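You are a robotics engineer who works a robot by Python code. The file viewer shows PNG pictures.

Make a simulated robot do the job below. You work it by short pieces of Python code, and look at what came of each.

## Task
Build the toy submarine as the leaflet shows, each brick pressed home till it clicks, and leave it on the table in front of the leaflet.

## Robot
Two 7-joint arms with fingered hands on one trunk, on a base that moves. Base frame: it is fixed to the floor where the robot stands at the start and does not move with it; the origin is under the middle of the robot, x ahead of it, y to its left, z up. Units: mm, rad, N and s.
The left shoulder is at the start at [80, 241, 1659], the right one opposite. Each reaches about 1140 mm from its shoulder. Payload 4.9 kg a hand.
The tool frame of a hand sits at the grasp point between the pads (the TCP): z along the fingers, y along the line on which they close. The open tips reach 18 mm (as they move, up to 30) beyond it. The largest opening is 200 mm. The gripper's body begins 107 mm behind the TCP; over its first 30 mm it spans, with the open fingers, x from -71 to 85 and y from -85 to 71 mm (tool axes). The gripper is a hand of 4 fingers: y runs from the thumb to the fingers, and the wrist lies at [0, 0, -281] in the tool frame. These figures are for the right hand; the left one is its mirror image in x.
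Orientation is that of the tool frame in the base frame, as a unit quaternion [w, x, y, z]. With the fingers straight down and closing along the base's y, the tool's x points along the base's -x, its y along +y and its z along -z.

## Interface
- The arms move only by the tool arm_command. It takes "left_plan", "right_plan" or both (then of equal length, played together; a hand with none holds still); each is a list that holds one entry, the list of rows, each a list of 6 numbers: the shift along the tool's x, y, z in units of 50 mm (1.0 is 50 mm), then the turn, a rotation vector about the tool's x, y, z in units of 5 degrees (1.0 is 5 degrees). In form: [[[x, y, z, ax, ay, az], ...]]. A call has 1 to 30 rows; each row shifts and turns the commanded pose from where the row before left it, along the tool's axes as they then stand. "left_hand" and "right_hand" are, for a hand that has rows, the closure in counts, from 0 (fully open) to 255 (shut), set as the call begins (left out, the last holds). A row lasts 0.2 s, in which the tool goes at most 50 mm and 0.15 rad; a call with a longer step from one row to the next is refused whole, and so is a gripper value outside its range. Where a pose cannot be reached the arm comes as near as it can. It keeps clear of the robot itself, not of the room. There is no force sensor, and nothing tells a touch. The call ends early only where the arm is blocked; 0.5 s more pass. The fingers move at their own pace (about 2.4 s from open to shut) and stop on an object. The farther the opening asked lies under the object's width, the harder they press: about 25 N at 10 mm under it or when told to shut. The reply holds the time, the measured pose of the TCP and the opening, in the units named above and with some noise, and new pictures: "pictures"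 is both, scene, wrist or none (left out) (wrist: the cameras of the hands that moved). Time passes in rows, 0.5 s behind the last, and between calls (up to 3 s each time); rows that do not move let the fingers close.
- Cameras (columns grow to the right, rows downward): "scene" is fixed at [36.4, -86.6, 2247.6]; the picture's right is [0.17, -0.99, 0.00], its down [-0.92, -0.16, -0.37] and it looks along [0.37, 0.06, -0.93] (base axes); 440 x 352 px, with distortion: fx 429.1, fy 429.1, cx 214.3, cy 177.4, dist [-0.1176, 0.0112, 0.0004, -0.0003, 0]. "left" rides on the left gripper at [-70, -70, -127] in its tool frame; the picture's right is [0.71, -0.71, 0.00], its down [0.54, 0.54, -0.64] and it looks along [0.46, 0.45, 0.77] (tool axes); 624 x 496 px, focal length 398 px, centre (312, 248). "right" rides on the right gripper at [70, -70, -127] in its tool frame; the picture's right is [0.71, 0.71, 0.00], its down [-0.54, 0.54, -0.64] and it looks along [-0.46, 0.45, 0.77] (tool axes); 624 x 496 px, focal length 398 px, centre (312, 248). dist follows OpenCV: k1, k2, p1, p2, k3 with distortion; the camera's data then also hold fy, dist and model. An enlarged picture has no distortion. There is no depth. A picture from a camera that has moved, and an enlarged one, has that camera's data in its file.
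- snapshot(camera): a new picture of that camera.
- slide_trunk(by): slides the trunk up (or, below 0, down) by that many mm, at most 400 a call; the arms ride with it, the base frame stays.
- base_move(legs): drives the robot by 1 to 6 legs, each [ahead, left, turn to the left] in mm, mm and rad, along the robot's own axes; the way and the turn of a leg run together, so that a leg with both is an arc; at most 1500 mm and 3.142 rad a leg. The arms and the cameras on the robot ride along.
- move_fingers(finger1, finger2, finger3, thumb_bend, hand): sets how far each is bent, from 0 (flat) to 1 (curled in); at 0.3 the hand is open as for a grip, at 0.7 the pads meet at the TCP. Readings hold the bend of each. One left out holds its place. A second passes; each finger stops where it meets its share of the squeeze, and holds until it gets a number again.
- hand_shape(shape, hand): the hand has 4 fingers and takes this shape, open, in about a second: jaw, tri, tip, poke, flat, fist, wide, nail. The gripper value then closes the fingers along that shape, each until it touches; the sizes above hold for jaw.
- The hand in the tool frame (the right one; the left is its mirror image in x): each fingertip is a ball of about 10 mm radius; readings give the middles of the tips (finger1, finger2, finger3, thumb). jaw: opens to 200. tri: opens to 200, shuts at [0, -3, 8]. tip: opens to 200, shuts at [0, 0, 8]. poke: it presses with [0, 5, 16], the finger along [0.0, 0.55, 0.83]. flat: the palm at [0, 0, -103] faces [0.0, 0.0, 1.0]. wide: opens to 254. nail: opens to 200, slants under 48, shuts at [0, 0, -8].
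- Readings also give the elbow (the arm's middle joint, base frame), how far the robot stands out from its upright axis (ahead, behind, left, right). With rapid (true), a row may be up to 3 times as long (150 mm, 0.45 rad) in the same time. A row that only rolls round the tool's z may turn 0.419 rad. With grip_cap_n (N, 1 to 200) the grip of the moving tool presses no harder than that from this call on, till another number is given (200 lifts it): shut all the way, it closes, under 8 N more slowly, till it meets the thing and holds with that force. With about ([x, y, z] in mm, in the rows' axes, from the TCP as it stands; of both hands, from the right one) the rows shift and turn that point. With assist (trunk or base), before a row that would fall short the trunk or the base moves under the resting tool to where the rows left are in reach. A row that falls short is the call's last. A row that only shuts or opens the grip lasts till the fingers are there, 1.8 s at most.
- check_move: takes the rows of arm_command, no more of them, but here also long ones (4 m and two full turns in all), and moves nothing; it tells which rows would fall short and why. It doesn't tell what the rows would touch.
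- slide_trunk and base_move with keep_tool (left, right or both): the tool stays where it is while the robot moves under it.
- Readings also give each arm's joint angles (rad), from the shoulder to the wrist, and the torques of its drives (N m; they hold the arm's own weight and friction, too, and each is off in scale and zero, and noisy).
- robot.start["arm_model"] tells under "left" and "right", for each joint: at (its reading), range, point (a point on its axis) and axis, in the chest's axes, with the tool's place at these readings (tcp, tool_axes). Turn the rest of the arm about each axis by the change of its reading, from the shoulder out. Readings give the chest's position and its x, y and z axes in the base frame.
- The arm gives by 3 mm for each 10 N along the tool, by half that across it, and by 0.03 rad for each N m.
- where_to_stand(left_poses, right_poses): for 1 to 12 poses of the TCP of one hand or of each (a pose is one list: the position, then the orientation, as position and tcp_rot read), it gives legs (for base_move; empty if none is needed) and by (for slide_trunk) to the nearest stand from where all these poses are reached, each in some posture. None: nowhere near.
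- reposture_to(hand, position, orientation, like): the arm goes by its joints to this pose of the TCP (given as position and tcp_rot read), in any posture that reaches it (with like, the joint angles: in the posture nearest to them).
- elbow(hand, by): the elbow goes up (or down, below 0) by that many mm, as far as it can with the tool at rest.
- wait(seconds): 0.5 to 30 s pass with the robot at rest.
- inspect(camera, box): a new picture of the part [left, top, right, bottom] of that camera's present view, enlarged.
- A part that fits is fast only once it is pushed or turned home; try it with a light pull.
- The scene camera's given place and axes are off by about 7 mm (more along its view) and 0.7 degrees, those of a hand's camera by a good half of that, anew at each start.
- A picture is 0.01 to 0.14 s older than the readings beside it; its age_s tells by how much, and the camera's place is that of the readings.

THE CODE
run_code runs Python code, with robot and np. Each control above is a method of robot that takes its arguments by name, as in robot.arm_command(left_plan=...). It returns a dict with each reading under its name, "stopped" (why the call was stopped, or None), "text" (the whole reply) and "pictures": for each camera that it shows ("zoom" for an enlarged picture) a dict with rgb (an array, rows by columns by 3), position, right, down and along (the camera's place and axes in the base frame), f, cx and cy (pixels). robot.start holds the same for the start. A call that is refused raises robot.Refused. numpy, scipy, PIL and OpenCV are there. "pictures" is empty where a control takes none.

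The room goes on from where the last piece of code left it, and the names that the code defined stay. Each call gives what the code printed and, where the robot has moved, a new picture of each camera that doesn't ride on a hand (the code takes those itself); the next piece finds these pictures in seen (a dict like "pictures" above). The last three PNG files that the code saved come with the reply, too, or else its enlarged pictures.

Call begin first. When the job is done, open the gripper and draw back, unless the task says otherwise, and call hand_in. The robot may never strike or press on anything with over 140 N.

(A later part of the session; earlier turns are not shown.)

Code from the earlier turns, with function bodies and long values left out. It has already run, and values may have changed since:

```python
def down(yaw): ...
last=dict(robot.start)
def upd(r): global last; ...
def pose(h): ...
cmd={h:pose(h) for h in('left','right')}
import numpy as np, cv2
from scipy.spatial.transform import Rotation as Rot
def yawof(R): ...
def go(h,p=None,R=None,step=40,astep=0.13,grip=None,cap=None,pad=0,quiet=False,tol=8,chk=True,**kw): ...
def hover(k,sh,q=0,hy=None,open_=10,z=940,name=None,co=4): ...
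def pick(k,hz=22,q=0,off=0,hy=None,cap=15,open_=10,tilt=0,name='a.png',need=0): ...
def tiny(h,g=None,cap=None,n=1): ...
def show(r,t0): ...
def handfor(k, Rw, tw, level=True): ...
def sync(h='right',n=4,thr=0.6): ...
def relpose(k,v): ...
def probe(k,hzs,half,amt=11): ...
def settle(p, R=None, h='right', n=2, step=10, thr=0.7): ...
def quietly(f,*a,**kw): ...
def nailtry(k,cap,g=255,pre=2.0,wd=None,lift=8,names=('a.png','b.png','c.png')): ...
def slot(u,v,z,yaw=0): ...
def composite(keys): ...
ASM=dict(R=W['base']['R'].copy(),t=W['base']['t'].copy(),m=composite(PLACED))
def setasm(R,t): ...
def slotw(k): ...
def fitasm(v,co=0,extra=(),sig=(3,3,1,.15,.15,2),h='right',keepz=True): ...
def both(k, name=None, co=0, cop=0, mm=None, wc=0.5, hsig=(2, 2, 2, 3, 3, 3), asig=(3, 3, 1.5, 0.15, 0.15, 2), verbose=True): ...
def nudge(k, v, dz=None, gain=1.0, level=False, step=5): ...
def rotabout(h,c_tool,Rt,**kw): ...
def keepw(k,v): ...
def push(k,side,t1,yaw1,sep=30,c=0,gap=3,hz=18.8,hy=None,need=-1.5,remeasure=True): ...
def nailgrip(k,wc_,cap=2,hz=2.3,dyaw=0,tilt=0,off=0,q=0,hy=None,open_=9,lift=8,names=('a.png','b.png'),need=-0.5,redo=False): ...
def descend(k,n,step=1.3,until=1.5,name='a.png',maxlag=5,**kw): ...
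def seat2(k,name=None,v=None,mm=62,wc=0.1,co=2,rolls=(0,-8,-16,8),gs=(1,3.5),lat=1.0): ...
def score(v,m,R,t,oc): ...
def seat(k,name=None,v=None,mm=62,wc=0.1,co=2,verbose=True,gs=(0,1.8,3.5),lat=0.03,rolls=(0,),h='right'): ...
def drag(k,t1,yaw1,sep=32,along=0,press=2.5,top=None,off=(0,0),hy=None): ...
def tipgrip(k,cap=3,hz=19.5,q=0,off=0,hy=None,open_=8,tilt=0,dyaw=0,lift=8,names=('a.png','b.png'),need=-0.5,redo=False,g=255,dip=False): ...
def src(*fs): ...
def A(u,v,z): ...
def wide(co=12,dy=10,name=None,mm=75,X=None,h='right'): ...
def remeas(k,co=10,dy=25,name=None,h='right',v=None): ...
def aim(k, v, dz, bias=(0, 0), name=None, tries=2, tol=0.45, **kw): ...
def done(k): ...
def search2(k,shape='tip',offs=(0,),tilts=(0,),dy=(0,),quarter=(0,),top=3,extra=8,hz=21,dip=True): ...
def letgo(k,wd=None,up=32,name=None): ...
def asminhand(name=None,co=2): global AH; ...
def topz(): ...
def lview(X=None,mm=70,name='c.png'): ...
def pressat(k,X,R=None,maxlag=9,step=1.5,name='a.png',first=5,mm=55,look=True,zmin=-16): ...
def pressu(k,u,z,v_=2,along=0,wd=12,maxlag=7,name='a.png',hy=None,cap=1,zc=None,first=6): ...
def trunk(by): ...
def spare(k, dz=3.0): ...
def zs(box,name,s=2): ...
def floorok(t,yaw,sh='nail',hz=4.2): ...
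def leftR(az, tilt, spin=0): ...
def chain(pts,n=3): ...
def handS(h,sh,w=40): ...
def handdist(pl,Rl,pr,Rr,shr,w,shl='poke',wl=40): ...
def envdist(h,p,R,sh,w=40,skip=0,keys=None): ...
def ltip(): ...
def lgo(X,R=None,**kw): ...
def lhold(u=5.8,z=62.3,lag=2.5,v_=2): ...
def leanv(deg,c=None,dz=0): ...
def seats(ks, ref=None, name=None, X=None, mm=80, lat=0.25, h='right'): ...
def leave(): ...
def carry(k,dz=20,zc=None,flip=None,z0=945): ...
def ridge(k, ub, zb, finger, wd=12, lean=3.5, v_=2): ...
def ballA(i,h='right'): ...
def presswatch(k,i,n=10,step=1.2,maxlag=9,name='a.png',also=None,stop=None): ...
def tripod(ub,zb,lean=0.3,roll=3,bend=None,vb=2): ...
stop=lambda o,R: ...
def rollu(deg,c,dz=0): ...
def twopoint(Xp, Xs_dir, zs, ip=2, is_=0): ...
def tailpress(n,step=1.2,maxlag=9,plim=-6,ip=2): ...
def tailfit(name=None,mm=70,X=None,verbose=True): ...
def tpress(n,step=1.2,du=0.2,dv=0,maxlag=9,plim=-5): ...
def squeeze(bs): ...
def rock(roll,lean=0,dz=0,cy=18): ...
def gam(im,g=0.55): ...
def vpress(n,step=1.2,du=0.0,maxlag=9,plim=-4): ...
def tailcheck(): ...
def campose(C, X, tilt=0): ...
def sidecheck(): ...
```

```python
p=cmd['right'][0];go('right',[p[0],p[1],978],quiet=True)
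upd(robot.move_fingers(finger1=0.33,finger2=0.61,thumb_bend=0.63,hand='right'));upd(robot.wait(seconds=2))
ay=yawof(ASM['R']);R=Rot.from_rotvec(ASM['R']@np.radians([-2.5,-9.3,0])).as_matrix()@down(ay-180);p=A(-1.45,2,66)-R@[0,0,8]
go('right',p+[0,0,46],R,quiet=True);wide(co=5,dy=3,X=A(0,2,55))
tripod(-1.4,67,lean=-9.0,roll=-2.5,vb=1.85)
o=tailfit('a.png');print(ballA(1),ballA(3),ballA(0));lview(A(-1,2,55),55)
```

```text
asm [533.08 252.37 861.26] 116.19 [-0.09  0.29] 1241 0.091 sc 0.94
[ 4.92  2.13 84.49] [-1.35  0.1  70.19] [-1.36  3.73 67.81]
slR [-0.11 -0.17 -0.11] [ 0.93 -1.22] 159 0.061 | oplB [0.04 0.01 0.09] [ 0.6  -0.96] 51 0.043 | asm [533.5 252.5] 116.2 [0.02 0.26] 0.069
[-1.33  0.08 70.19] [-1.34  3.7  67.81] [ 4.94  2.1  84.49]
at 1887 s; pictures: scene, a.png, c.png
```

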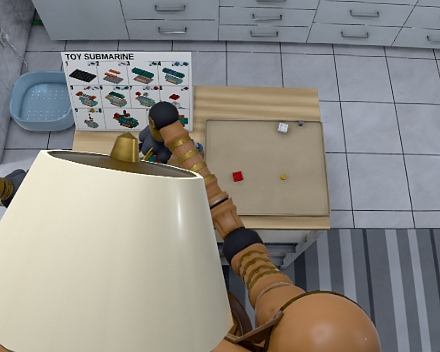

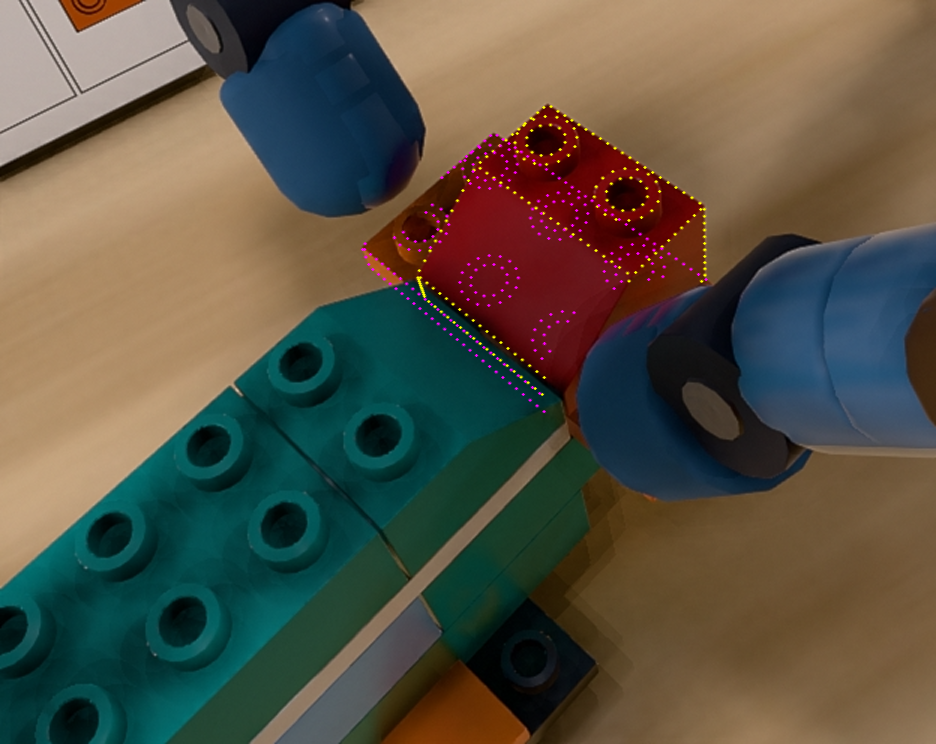

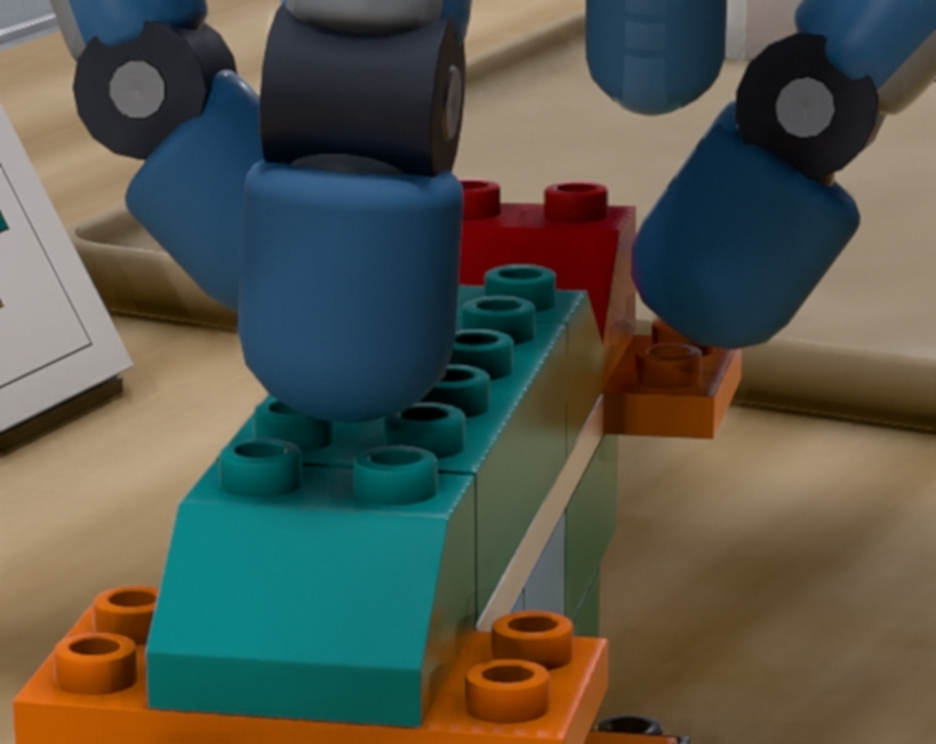

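```python
go('right',cmd['right'][0]+ASM['R']@np.array([0,-1.8,-2]),quiet=True)
for i in range(7):
    go('right',cmd['right'][0]+[0,0,-0.9],quiet=True,pad=1,tol=30);e=ASM['R'].T@(pose('right')[0]-cmd['right'][0])
    print('e',e.round(1),ballA(1),ballA(3),ballA(0));o=tailfit('a.png')
    if o['slR'][1][0]<0.3 or e[2]>4 or o['slR'][1][1]<-2.2:break
lview(A(-1,2,55),55)
```

```text
e [0.3 0.4 1.7] [-1.37 -0.1  69.59] [-1.38  3.53 67.21] [ 4.9   1.93 83.89]
slR [0.08 0.07 0.13] [ 0.33 -2.25] 162 0.066 | oplB [ 0.06 -0.01  0.23] [ 0.67 -1.4 ] 61 0.048 | asm [534.2 252.8] 116.2 [0.01 0.29] 0.074
at 1888 s; pictures: scene, a.png, c.png
```

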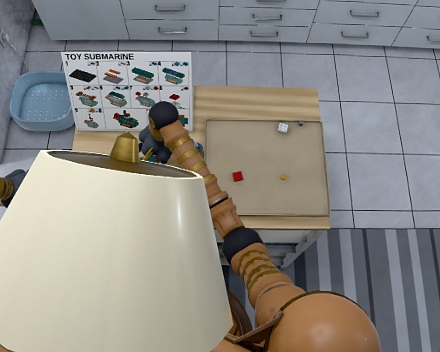

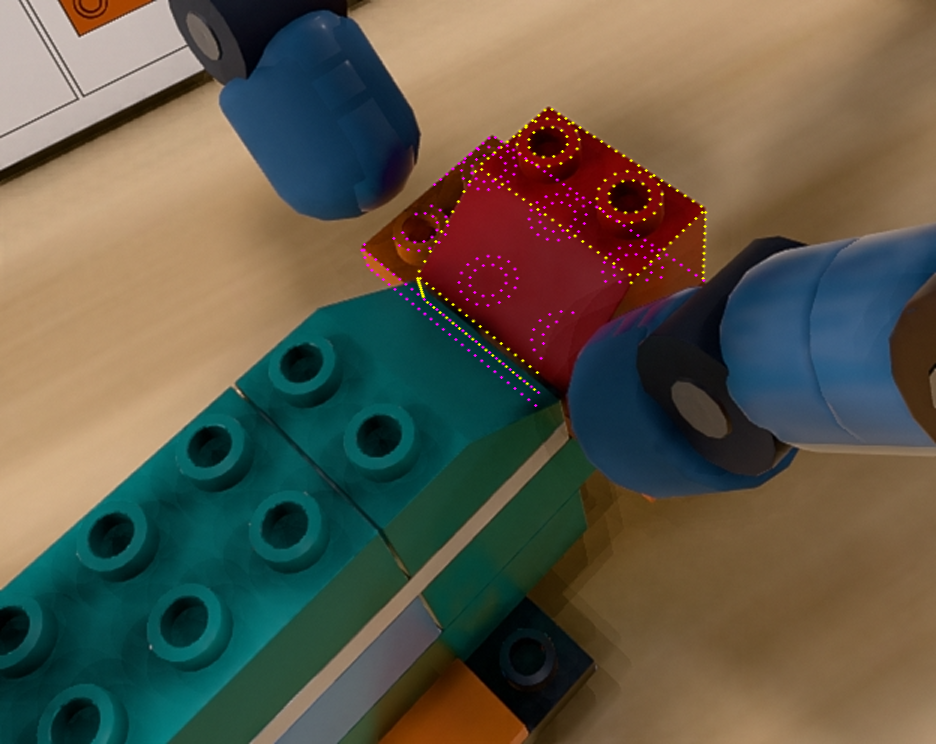

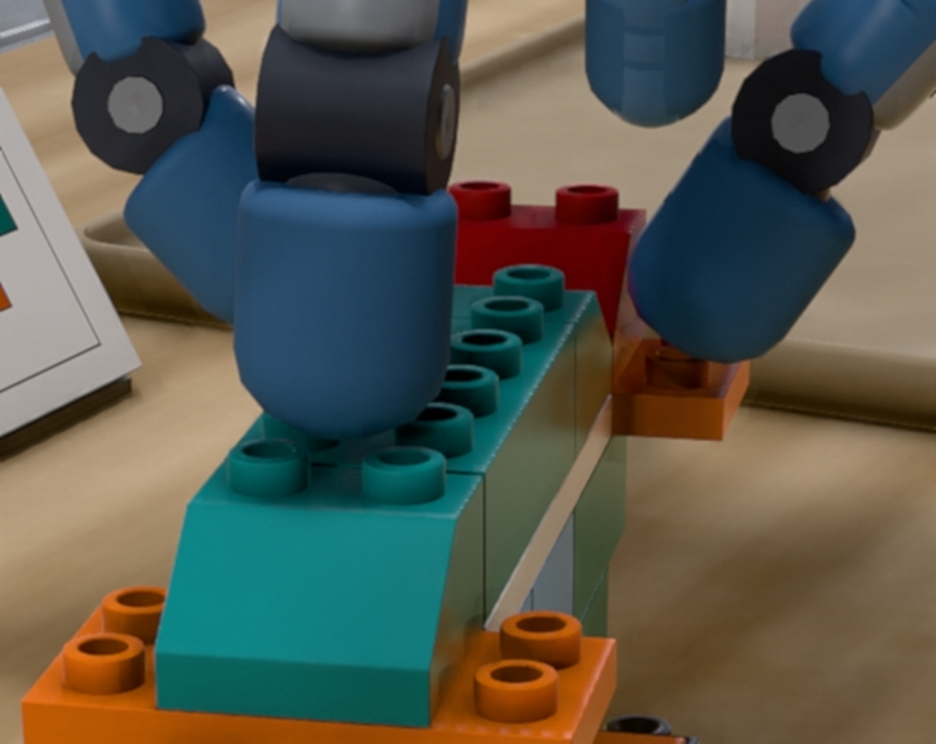

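```python
for i in range(7):
    go('right',cmd['right'][0]+[0,0,-0.9],quiet=True,pad=1,tol=30);e=ASM['R'].T@(pose('right')[0]-cmd['right'][0])
    print('e',e.round(1),ballA(1),ballA(3),ballA(0));o=tailfit('a.png')
    if (i>2 and e[2]>3.8) or o['slR'][1][1]<-3 or o['slR'][1][0]<-0.3:break
lview(A(-1,2,55),55)
```

```text
e [1.8 1.  1.4] [-1.29 -0.01 68.27] [-1.29  3.62 66.1 ] [ 4.99  2.   82.49]
slR [-0.11 -0.1  -0.15] [-0.16 -1.27] 158 0.06 | oplB [-0.02  0.01  0.6 ] [ 1.   -0.51] 58 0.057 | asm [533.9 253.1] 116.1 [0.25 0.46] 0.074
e [1.3 0.8 2.4] [-1.34 -0.04 68.34] [-1.31  3.61 64.57] [ 5.    2.   83.02]
slR [-0.03 -0.02 -0.02] [-0.2  -1.42] 155 0.065 | oplB [ 0.03 -0.02  0.19] [-0.01 -0.9 ] 51 0.02 | asm [535.6 252.8] 114.2 [0.78 0.65] 0.072
e [-0.5 -0.   3.4] [-1.32 -0.15 68.59] [-1.42  3.66 65.67] [ 4.95  2.11 83.16]
slR [0.14 0.29 0.66] [-1.9  -1.43] 165 0.07 | oplB [-0.08  0.02  0.92] [-0.73 -0.54] 64 0.045 | asm [538.  251.5] 112.7 [ 1.21 -0.69] 0.067
at 1890 s; pictures: scene, a.png, c.png
```

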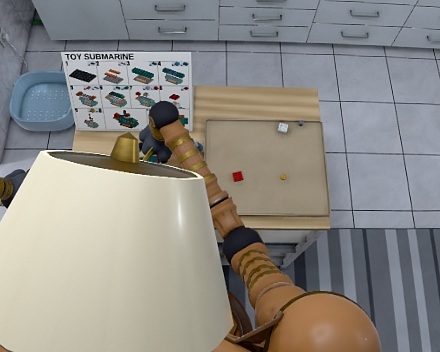

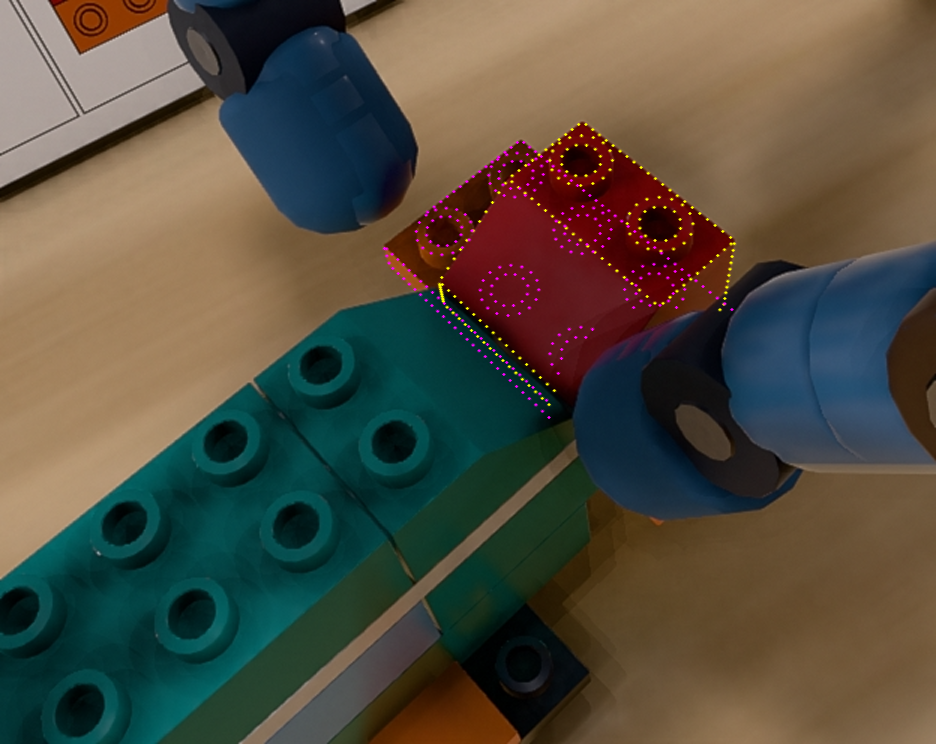

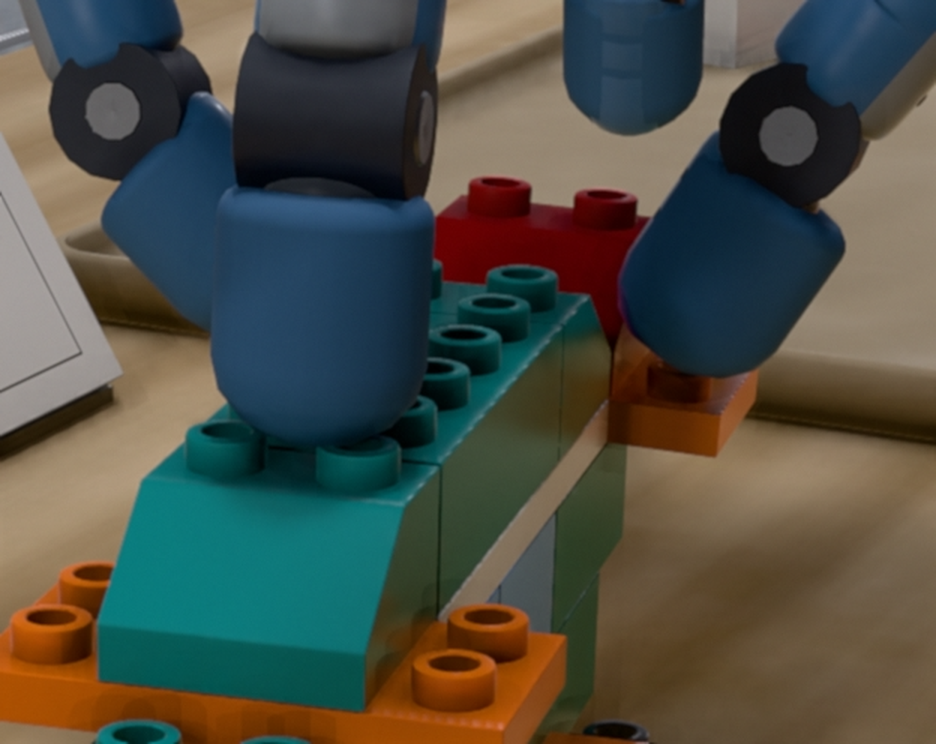

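```python
go('right',cmd['right'][0]+[0,0,12],step=6,quiet=True,tol=30)
upd(robot.move_fingers(finger2=0.63,hand='right'));upd(robot.wait(seconds=1.5));o=tailfit()
tripod(-1.42,66,lean=-9.0,roll=0.0,vb=2.0)
o=tailfit('a.png');print(ballA(1),ballA(3),ballA(0));lview(A(-1,2,55),55)
```

```text
slR [0.1  0.32 0.65] [-1.87 -1.3 ] 149 0.074 | oplB [-0.01 -0.07  0.59] [-1.48 -0.36] 75 0.05 | asm [537.4 252.5] 113.3 [0.07 0.3 ] 0.07
[ 4.93  1.98 84.2 ] [-1.38  0.3  67.61] [-1.35  3.66 68.08]
slR [0.17 0.29 0.67] [-1.44 -1.78] 162 0.074 | oplB [-0.05  0.02  0.19] [-2.05 -0.88] 24 0.057 | asm [537.6 252.5] 113.3 [0.09 0.3 ] 0.073
[-1.41  0.37 67.61] [-1.37  3.73 68.08] [ 4.89  2.05 84.2 ]
at 1896 s; pictures: scene, a.png, c.png
```

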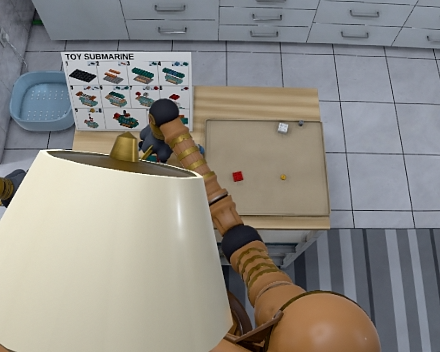

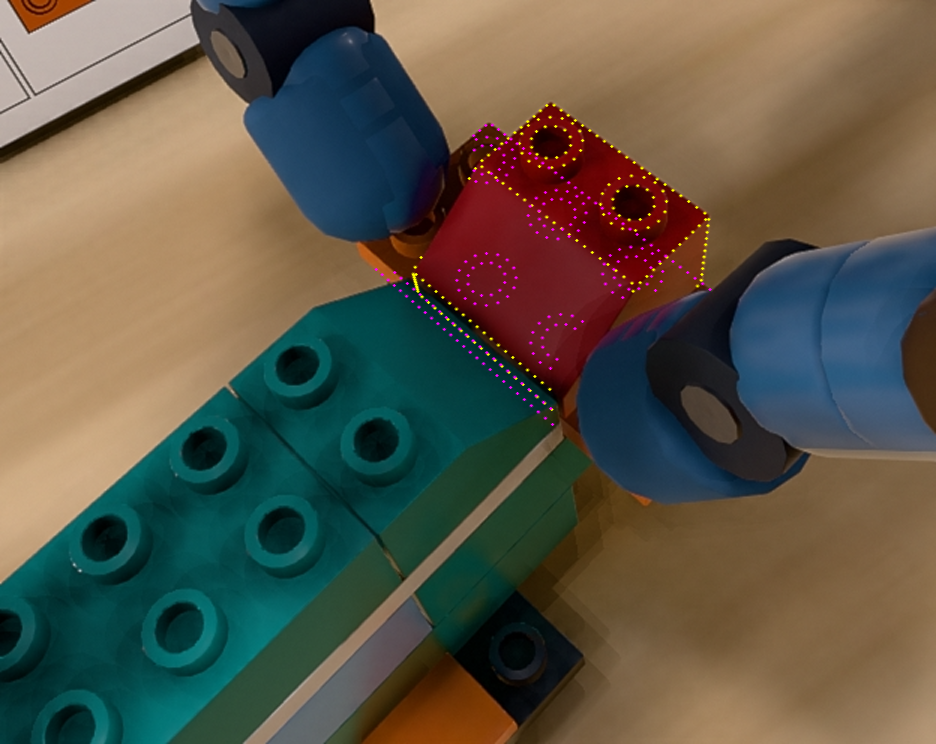

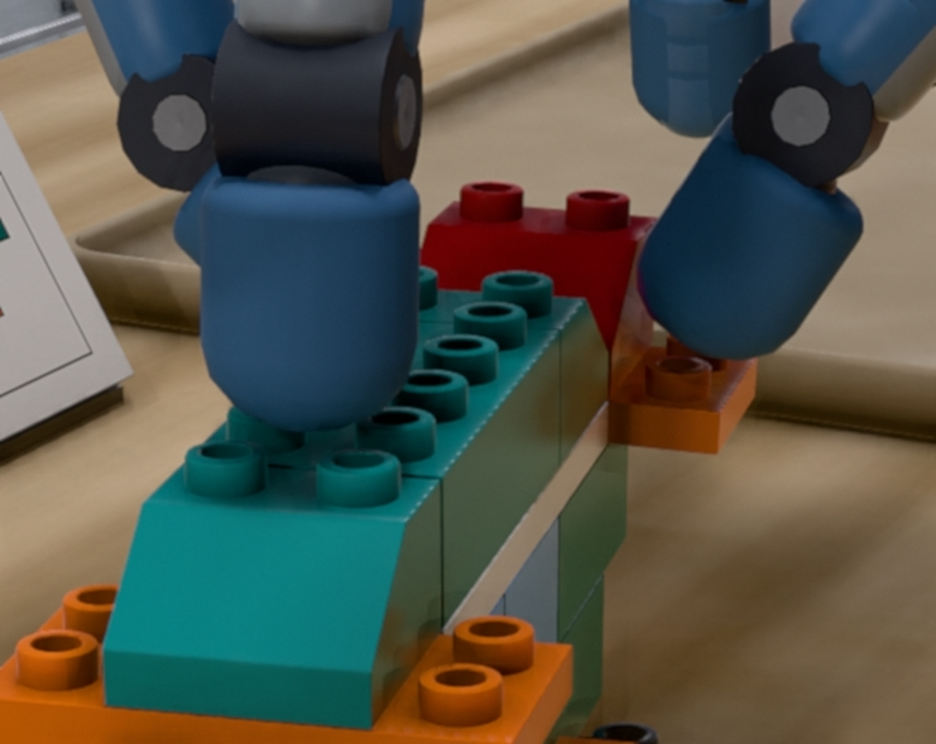

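```python
p,R=cmd['right'];rollu(-0.6,p+R@[0,0,8])
go('right',cmd['right'][0]+ASM['R']@np.array([0.5,-0.8,-1]),quiet=True)
for i in range(8):
    go('right',cmd['right'][0]+[0,0,-0.9],quiet=True,pad=1,tol=30);e=ASM['R'].T@(pose('right')[0]-cmd['right'][0])
    print('e',e.round(1),ballA(1),ballA(3),ballA(0));o=tailfit('a.png')
    if (i>2 and e[2]>4.2) or o['slR'][1][1]<-3 or o['slR'][1][0]>1.0:break
lview(A(-1,2,55),55)
```

```text
e [ 1.9 -0.1  1. ] [-1.29  0.33 66.36] [-1.25  3.69 66.32] [ 5.02  2.02 82.34]
slR [0.1  0.19 0.52] [-0.59 -2.58] 164 0.059 | oplB [-0.   -0.06  0.49] [-0.05 -1.62] 25 0.034 | asm [536.9 253. ] 113.4 [0.   0.31] 0.069
e [0.8 0.2 0.8] [-1.41  0.33 65.26] [-1.37  3.68 65.22] [ 4.9   2.   81.24]
slR [0.13 0.08 0.38] [ 0.31 -2.66] 165 0.061 | oplB [ 0.08 -0.1   0.18] [ 0.47 -1.75] 25 0.066 | asm [537.  252.5] 113.3 [0.23 0.4 ] 0.068
e [ 0.6 -0.1  1.6] [-1.4   0.25 65.45] [-1.35  3.66 65.12] [ 4.92  1.98 81.14]
slR [0.05 0.05 0.16] [ 0.05 -2.64] 169 0.063 | oplB [ 0.08 -0.09  0.08] [ 0.16 -1.75] 28 0.046 | asm [537.2 252.4] 113.3 [0.29 0.44] 0.074
e [0.  0.2 2.9] [-1.49  0.38 65.64] [-1.42  3.74 67.06] [ 4.84  2.11 81.47]
slR [0.2  0.16 0.32] [ 0.26 -1.79] 157 0.058 | oplB [ 0.01 -0.02 -0.01] [ 0.07 -0.98] 21 0.033 | asm [536.5 251.6] 113.4 [0.14 0.22] 0.075
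e [-0.6 -0.1  4.1] [-1.53  0.23 66.12] [-1.38  3.6  65.19] [ 4.83  2.02 82.16]
slR [0.1  0.09 0.17] [ 0.04 -1.55] 160 0.052 | oplB [-0.02 -0.02  0.57] [ 1.15 -0.75] 35 0.057 | asm [537.5 252.3] 113.4 [0.82 0.51] 0.076
e [ 0.2 -0.6  3.9] [-1.32  0.29 65.02] [-1.35  3.71 63.34] [ 4.95  1.83 82.97]
slR [ 0.05 -0.05  0.06] [ 0.82 -1.31] 155 0.06 | oplB [ 0.03 -0.04 -0.04] [ 0.5  -0.99] 25 0.04 | asm [537.6 254.3] 113.0 [0.83 0.63] 0.074
e [ 1.6 -1.   6. ] [-1.39  0.2  65.63] [-1.43  3.66 65.1 ] [ 4.85  2.05 82.43]
slR [-0.05 -0.31  0.4 ] [ 2.75 -1.24] 160 0.076 | oplB [-0.    0.03  0.12] [ 1.34 -1.15] 28 0.046 | asm [536.4 253.4] 115.4 [0.65 0.69] 0.072
at 1903 s; pictures: scene, a.png, c.png
```

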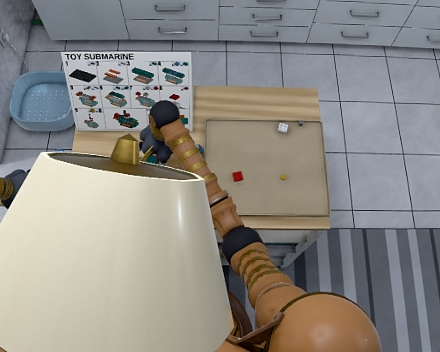

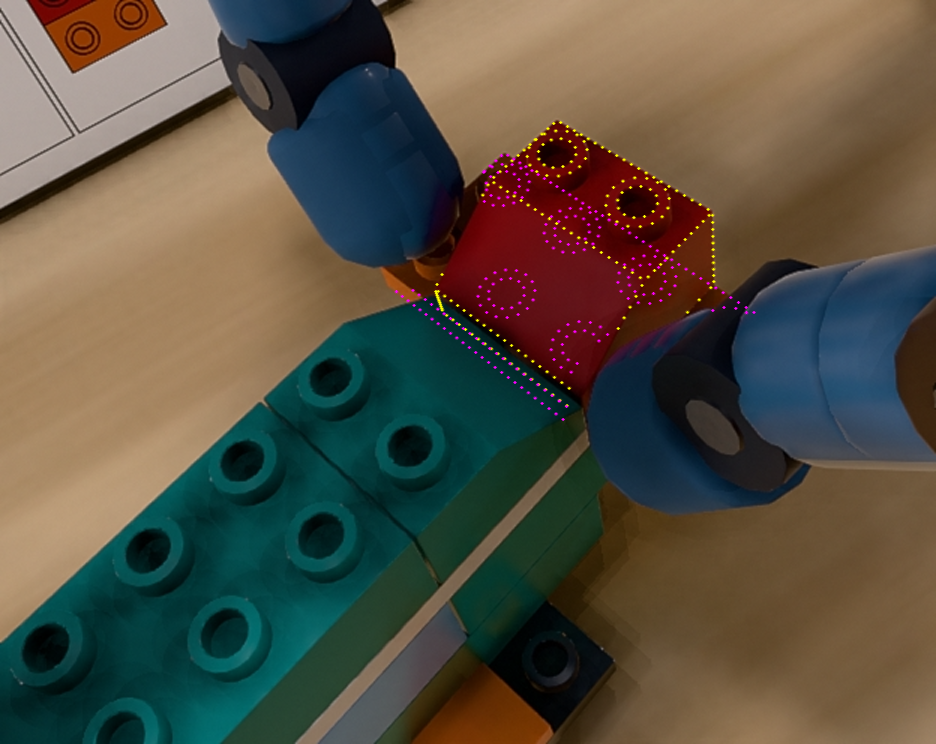

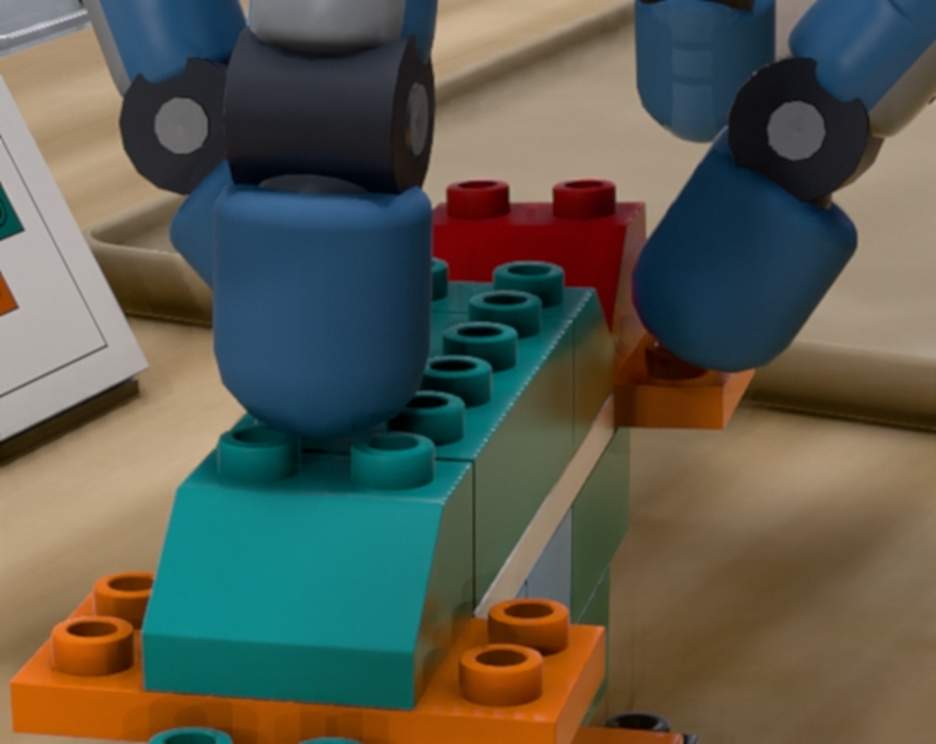

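```python
o=rock(-0.6,0.2,1.2,cy=25)
for i in range(4):
    if o['slR'][1][0]<0.75:break
    o=rock(-0.45,0,0.2,cy=25)
if o['slR'][1][0]<0.9:
    for i in range(4):o=rock(0,0,1.5)
lview(A(-1,2,55),55)
```

```text
e [ 1.3 -0.9  4.9] rot [-0.5 -0.7 -0.1] [-1.46  0.33 64.32] [-1.33  3.7  66.08] [ 4.87  2.04 83.03]
slR [ 0.04 -0.24  0.54] [ 2.79 -1.21] 158 0.064 | oplB [-0.05  0.03  0.3 ] [ 2.06 -0.7 ] 21 0.03 | asm [536.2 252.3] 115.8 [0.71 0.61] 0.073
e [ 1.5 -1.   5. ] rot [-0.  -0.5 -0.1] [-1.4  0.2 65.3] [-1.24  3.7  66.19] [ 4.95  1.98 82.85]
slR [ 0.03 -0.25  0.52] [ 2.83 -1.19] 162 0.06 | oplB [-0.05  0.02  0.28] [ 1.98 -1.04] 31 0.042 | asm [536.2 252.1] 115.8 [0.58 0.57] 0.078
e [0.2 0.1 4.8] rot [-0.3 -0.4 -0.1] [-1.48  0.27 65.48] [-1.32  3.76 65.66] [ 4.87  2.05 82.49]
slR [ 0.18 -0.09  0.79] [ 2.86 -1.23] 159 0.071 | oplB [ 0.   -0.05  0.41] [ 2.24 -1.41] 32 0.046 | asm [536.2 250.8] 116.1 [0.43 0.57] 0.07
e [ 0.2 -0.   4.8] rot [ 0.1 -0.6 -0.1] [-1.41  0.25 65.5 ] [-1.23  3.74 65.65] [ 4.94  2.   82.77]
slR [ 0.01 -0.22  0.51] [ 2.9  -1.11] 162 0.065 | oplB [-0.02 -0.04  0.37] [ 2.2  -1.16] 30 0.038 | asm [536.2 251. ] 116.2 [0.55 0.59] 0.074
e [-0.   0.2  4.6] rot [-0.3 -0.6  0.2] [-1.42  0.27 65.72] [-1.3   3.7  64.97] [ 4.92  2.07 82.67]
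slR [-0.02 -0.24  0.44] [ 2.72 -1.12] 160 0.066 | oplB [-0.06  0.09 -0.07] [ 0.82 -1.29] 27 0.047 | asm [536.1 251.4] 117.0 [0.63 0.52] 0.079
at 1906 s; pictures: scene, a.png, c.png
```

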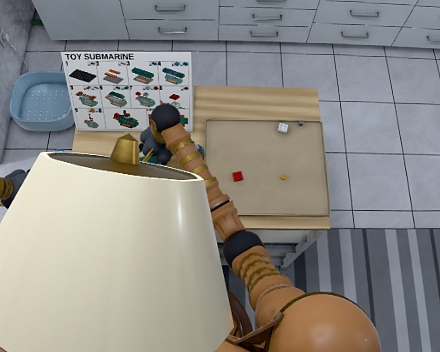

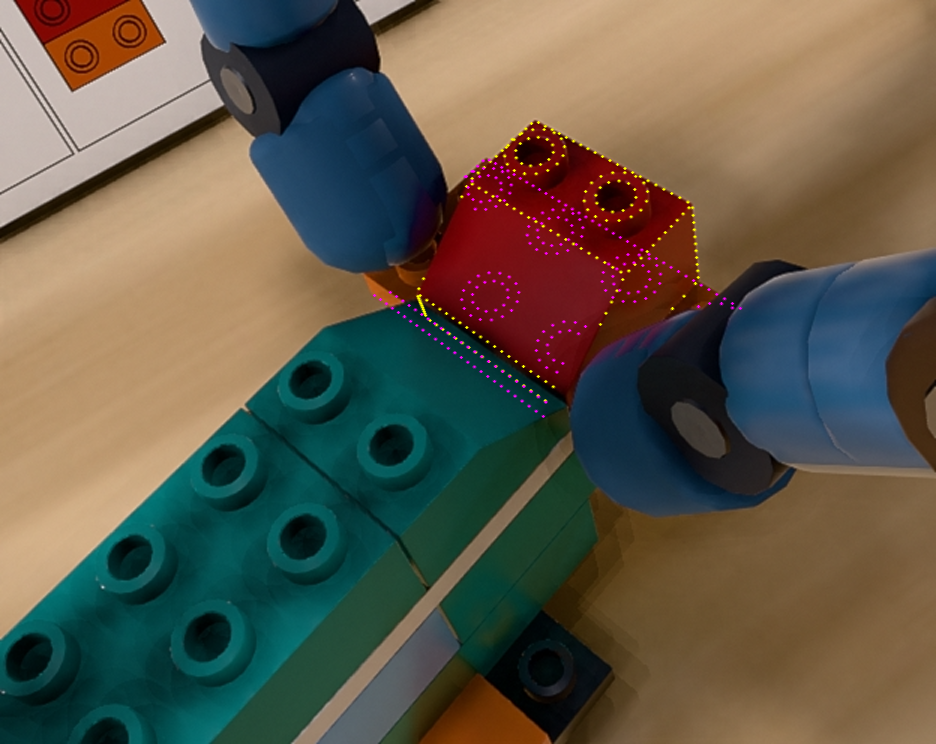

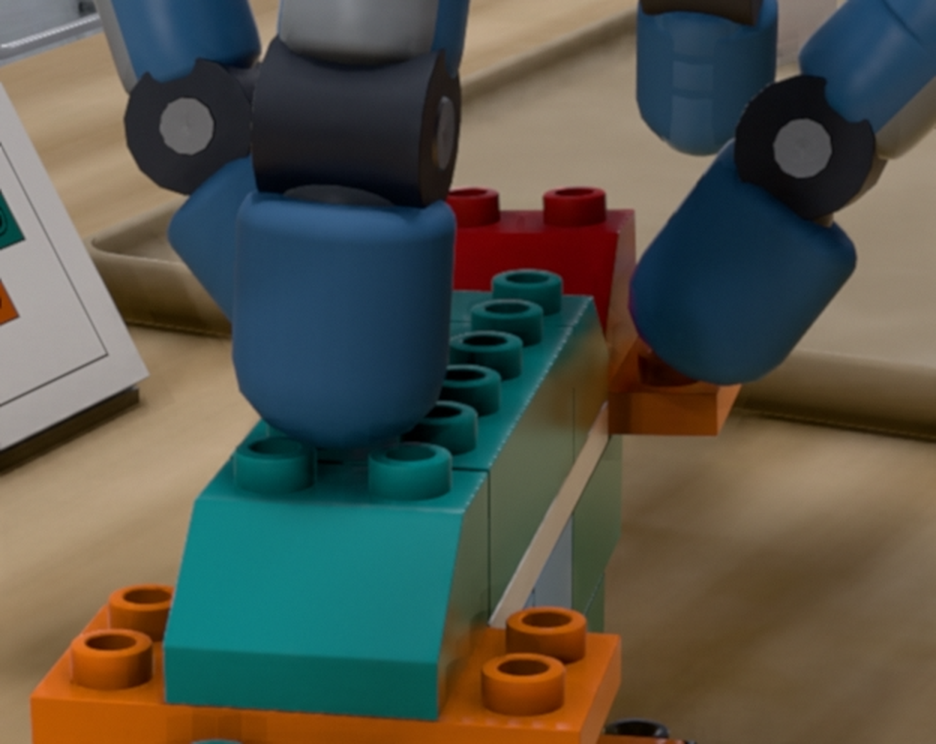

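```python
for i in range(5):
    o=rock(-0.45,0,0.1,cy=25)
    if o['slR'][1][0]<0.9:break
lview(A(-1,2,55),55)
```

```text
e [ 0.3 -0.3  4.6] rot [-0.1 -0.6 -0.1] [-1.46  0.31 65.74] [-1.27  3.74 64.77] [ 4.91  1.99 82.64]
slR [-0.04 -0.18  0.41] [ 2.56 -1.04] 165 0.073 | oplB [-0.07  0.07  0.14] [ 1.31 -1.62] 28 0.063 | asm [536.4 251.7] 117.2 [0.61 0.57] 0.076
e [0.1 0.1 4.6] rot [-0.4 -0.7 -0.1] [-1.44  0.32 66.25] [-1.28  3.8  64.34] [ 4.89  2.04 82.66]
slR [-0.13 -0.17  0.26] [ 2.12 -1.24] 163 0.066 | oplB [-0.16  0.09  0.07] [ 0.88 -1.23] 28 0.074 | asm [536.3 251.3] 117.3 [0.66 0.6 ] 0.079
e [ 0.1 -0.   4.6] rot [ 0.1 -0.7 -0.1] [-1.43  0.31 66.15] [-1.26  3.79 64.24] [ 4.91  2.01 82.56]
slR [ 0.09 -0.02  0.52] [ 2.13 -1.28] 159 0.071 | oplB [-0.13  0.04  0.02] [ 0.99 -1.46] 25 0.036 | asm [536.3 251.3] 117.4 [0.68 0.64] 0.076
e [1.7 0.2 4.9] rot [-0.2 -0.6  0.1] [-1.35  0.4  67.25] [-1.15  3.74 63.89] [ 5.01  2.05 82.75]
slR [-0.19 -0.18  0.04] [ 1.73 -1.08] 151 0.068 | oplB [-0.16  0.1  -0.15] [ 0.53 -1.31] 23 0.035 | asm [535.5 252. ] 117.8 [0.56 0.59] 0.08
e [ 0.5 -1.2  4.1] rot [-0.2 -0.5  0. ] [-1.54  0.41 66.95] [-1.24  3.76 62.89] [ 5.01  1.74 81.52]
slR [-0.25 -0.01 -0.3 ] [ 0.11 -0.95] 153 0.061 | oplB [-0.13  0.08 -0.32] [-0.97 -1.55] 27 0.064 | asm [536.1 251.3] 118.1 [0.13 0.37] 0.084
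at 1909 s; pictures: scene, a.png, c.png
```

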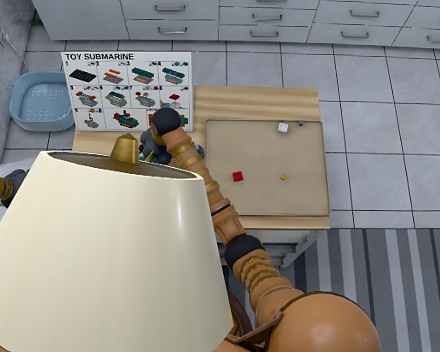

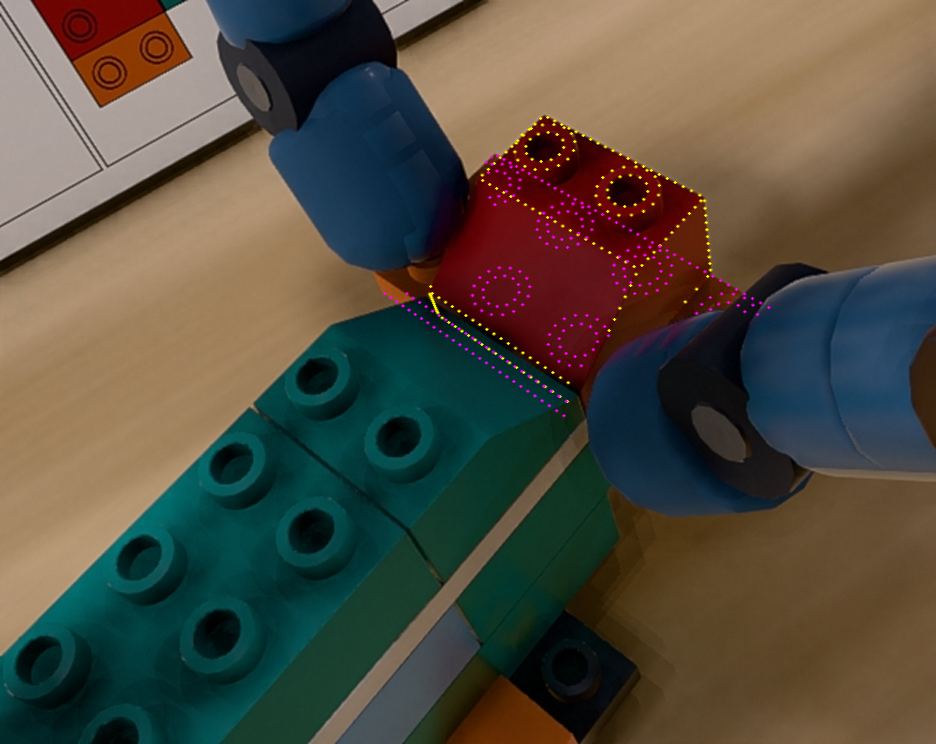

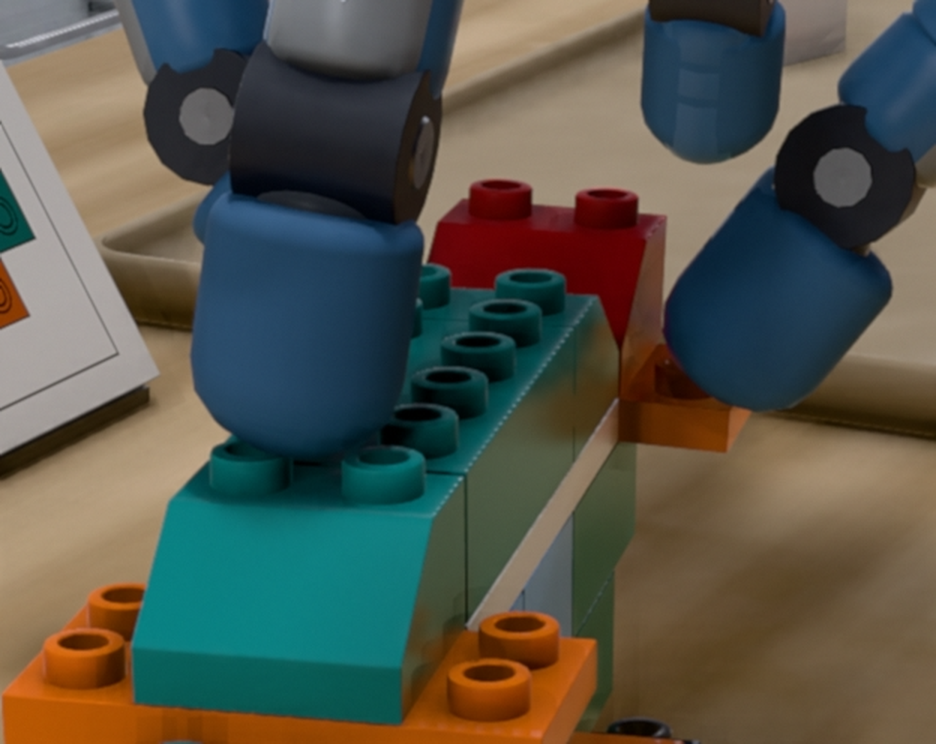

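```python
go('right',cmd['right'][0]+[0,0,45],step=48,quiet=True,tol=30)
upd(robot.move_fingers(finger2=0.55,thumb_bend=0.55,hand='right'))
go('right',cmd['right'][0]+[0,0,5],quiet=True);wide(co=6,dy=4,X=A(0,2,55))
sidecheck()
```

```text
asm [537.34 249.44 862.  ] 116.97 [-0.03  0.19] 1335 0.095 sc 0.95
ref [536.61 249.77 861.65] 116.88 [0.01 0.21] 586 0.09
   slR e [-0.08  0.06  0.05] yaw -0.00 tilt [-0.09 -1.  ] 195 0.068 [0.1  0.18 0.19]
  oplB e [ 0.19  0.11 -0.11] yaw 0.32 tilt [-0.47 -1.11] 204 0.064 [0.27 0.29 0.45]
   slB e [ 0.03  0.08 -0.01] yaw 0.09 tilt [ 0.09 -0.21] 215 0.061 [0.09 0.19 0.15]
at 1914 s; pictures: scene, a.png
```

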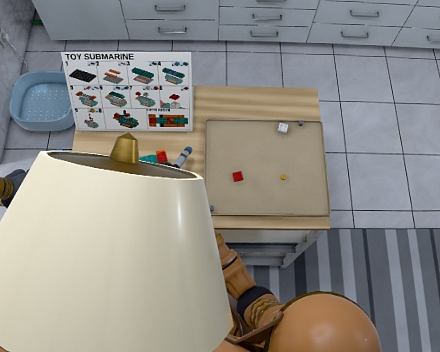

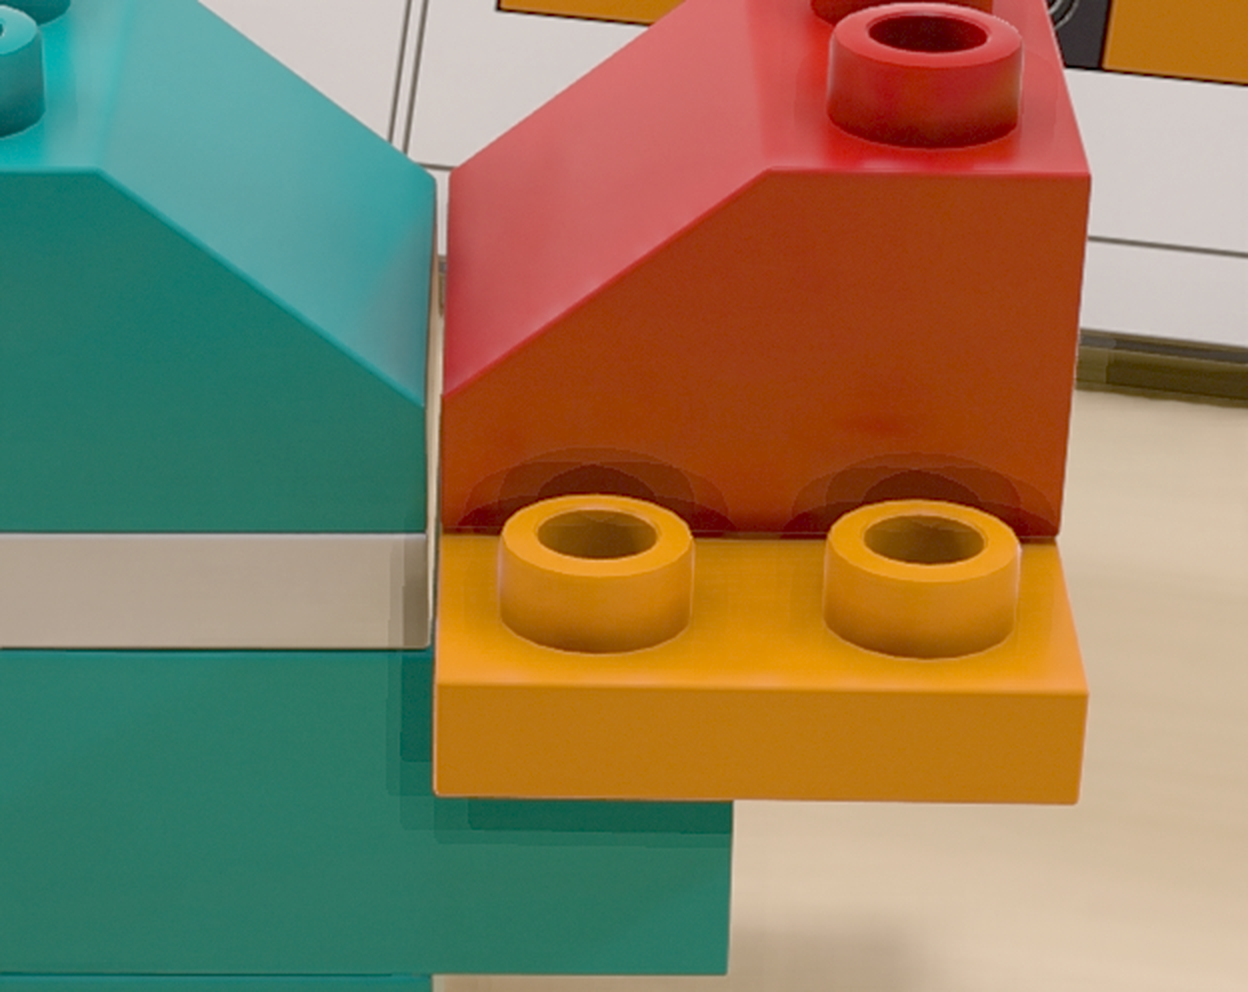

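```python
p=cmd['right'][0];go('right',[p[0],p[1],985],quiet=True)
go('right',A(2,2,125),down(yawof(ASM['R'])-180),quiet=True)
upd(robot.move_fingers(finger1=0.57,finger2=0.1,finger3=0.52,thumb_bend=0.1,hand='right'));upd(robot.wait(seconds=3));print(last['right_fingertips'])
wide(co=4,dy=2,X=A(0,2,55))
Xp=A(-1.25,1.9,73.0);p,R=twopoint(Xp,A(5,2,81),82.5)
go('right',p+[0,0,20],R,step=20,quiet=True);settle(p+[0,0,6],R)
o=tailfit('a.png');b=ballA(2);print(b,ballA(0))
go('right',cmd['right'][0]+ASM['R']@np.array([(-1.25-b[0])*16,(1.9-b[1])*16,74.5-b[2]]),quiet=True)
vpress(9,1.2,du=0.1,maxlag=7.5,plim=-2.2)
```

```text
[[44.3, 0.1, 8.3], [-0.1, 139.7, -11.0], [-54.8, -0.1, 7.8], [0.2, -139.4, -10.0]]
asm [537.3  249.47 861.53] 116.84 [-0.11  0.13] 1374 0.086 sc 0.96
slR [-0.33  0.01 -0.24] [ 0.07 -0.98] 98 0.032 | oplB [-0.09 -0.02 -0.19] [-0.71 -1.05] 181 0.04 | asm [536.8 250.2] 117.0 [0.03 0.29] 0.079
[-1.27  1.94 80.09] [ 4.89  2.03 89.81]
e [-0.  -1.4  0.8] rot [-0.  -0.1  0.1] [-1.27  1.77 72.89] [ 4.89  1.86 82.61]
slR [-0.38 -0.03 -0.26] [ 0.08 -0.7 ] 84 0.031 | oplB [-0.07 -0.05 -0.23] [-0.67 -1.16] 176 0.039 | asm [538.4 250.3] 117.0 [0.04 0.15] 0.074
e [ 1.1 -0.6  0.2] rot [ 0.2 -0.1  0.1] [-1.07  1.88 71.35] [ 5.01  2.01 80.79]
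slR [-0.29 -0.03 -0.24] [ 0.02 -0.9 ] 79 0.027 | oplB [-0.07 -0.07 -0.3 ] [-0.69 -1.13] 170 0.046 | asm [537.3 250.4] 117.0 [-0.07  0.27] 0.075
e [ 0.7 -0.7  1.4] rot [ 0.1 -0.1  0.1] [-1.19  1.84 70.07] [ 4.9   1.96 81.49]
slR [-0.3   0.01 -0.33] [ 0.18 -2.28] 78 0.025 | oplB [-0.08 -0.07 -0.48] [-0.61 -2.4 ] 171 0.035 | asm [537.4 250.4] 117.0 [0.29 0.39] 0.078
at 1927 s; pictures: scene, a.png, c.png
```

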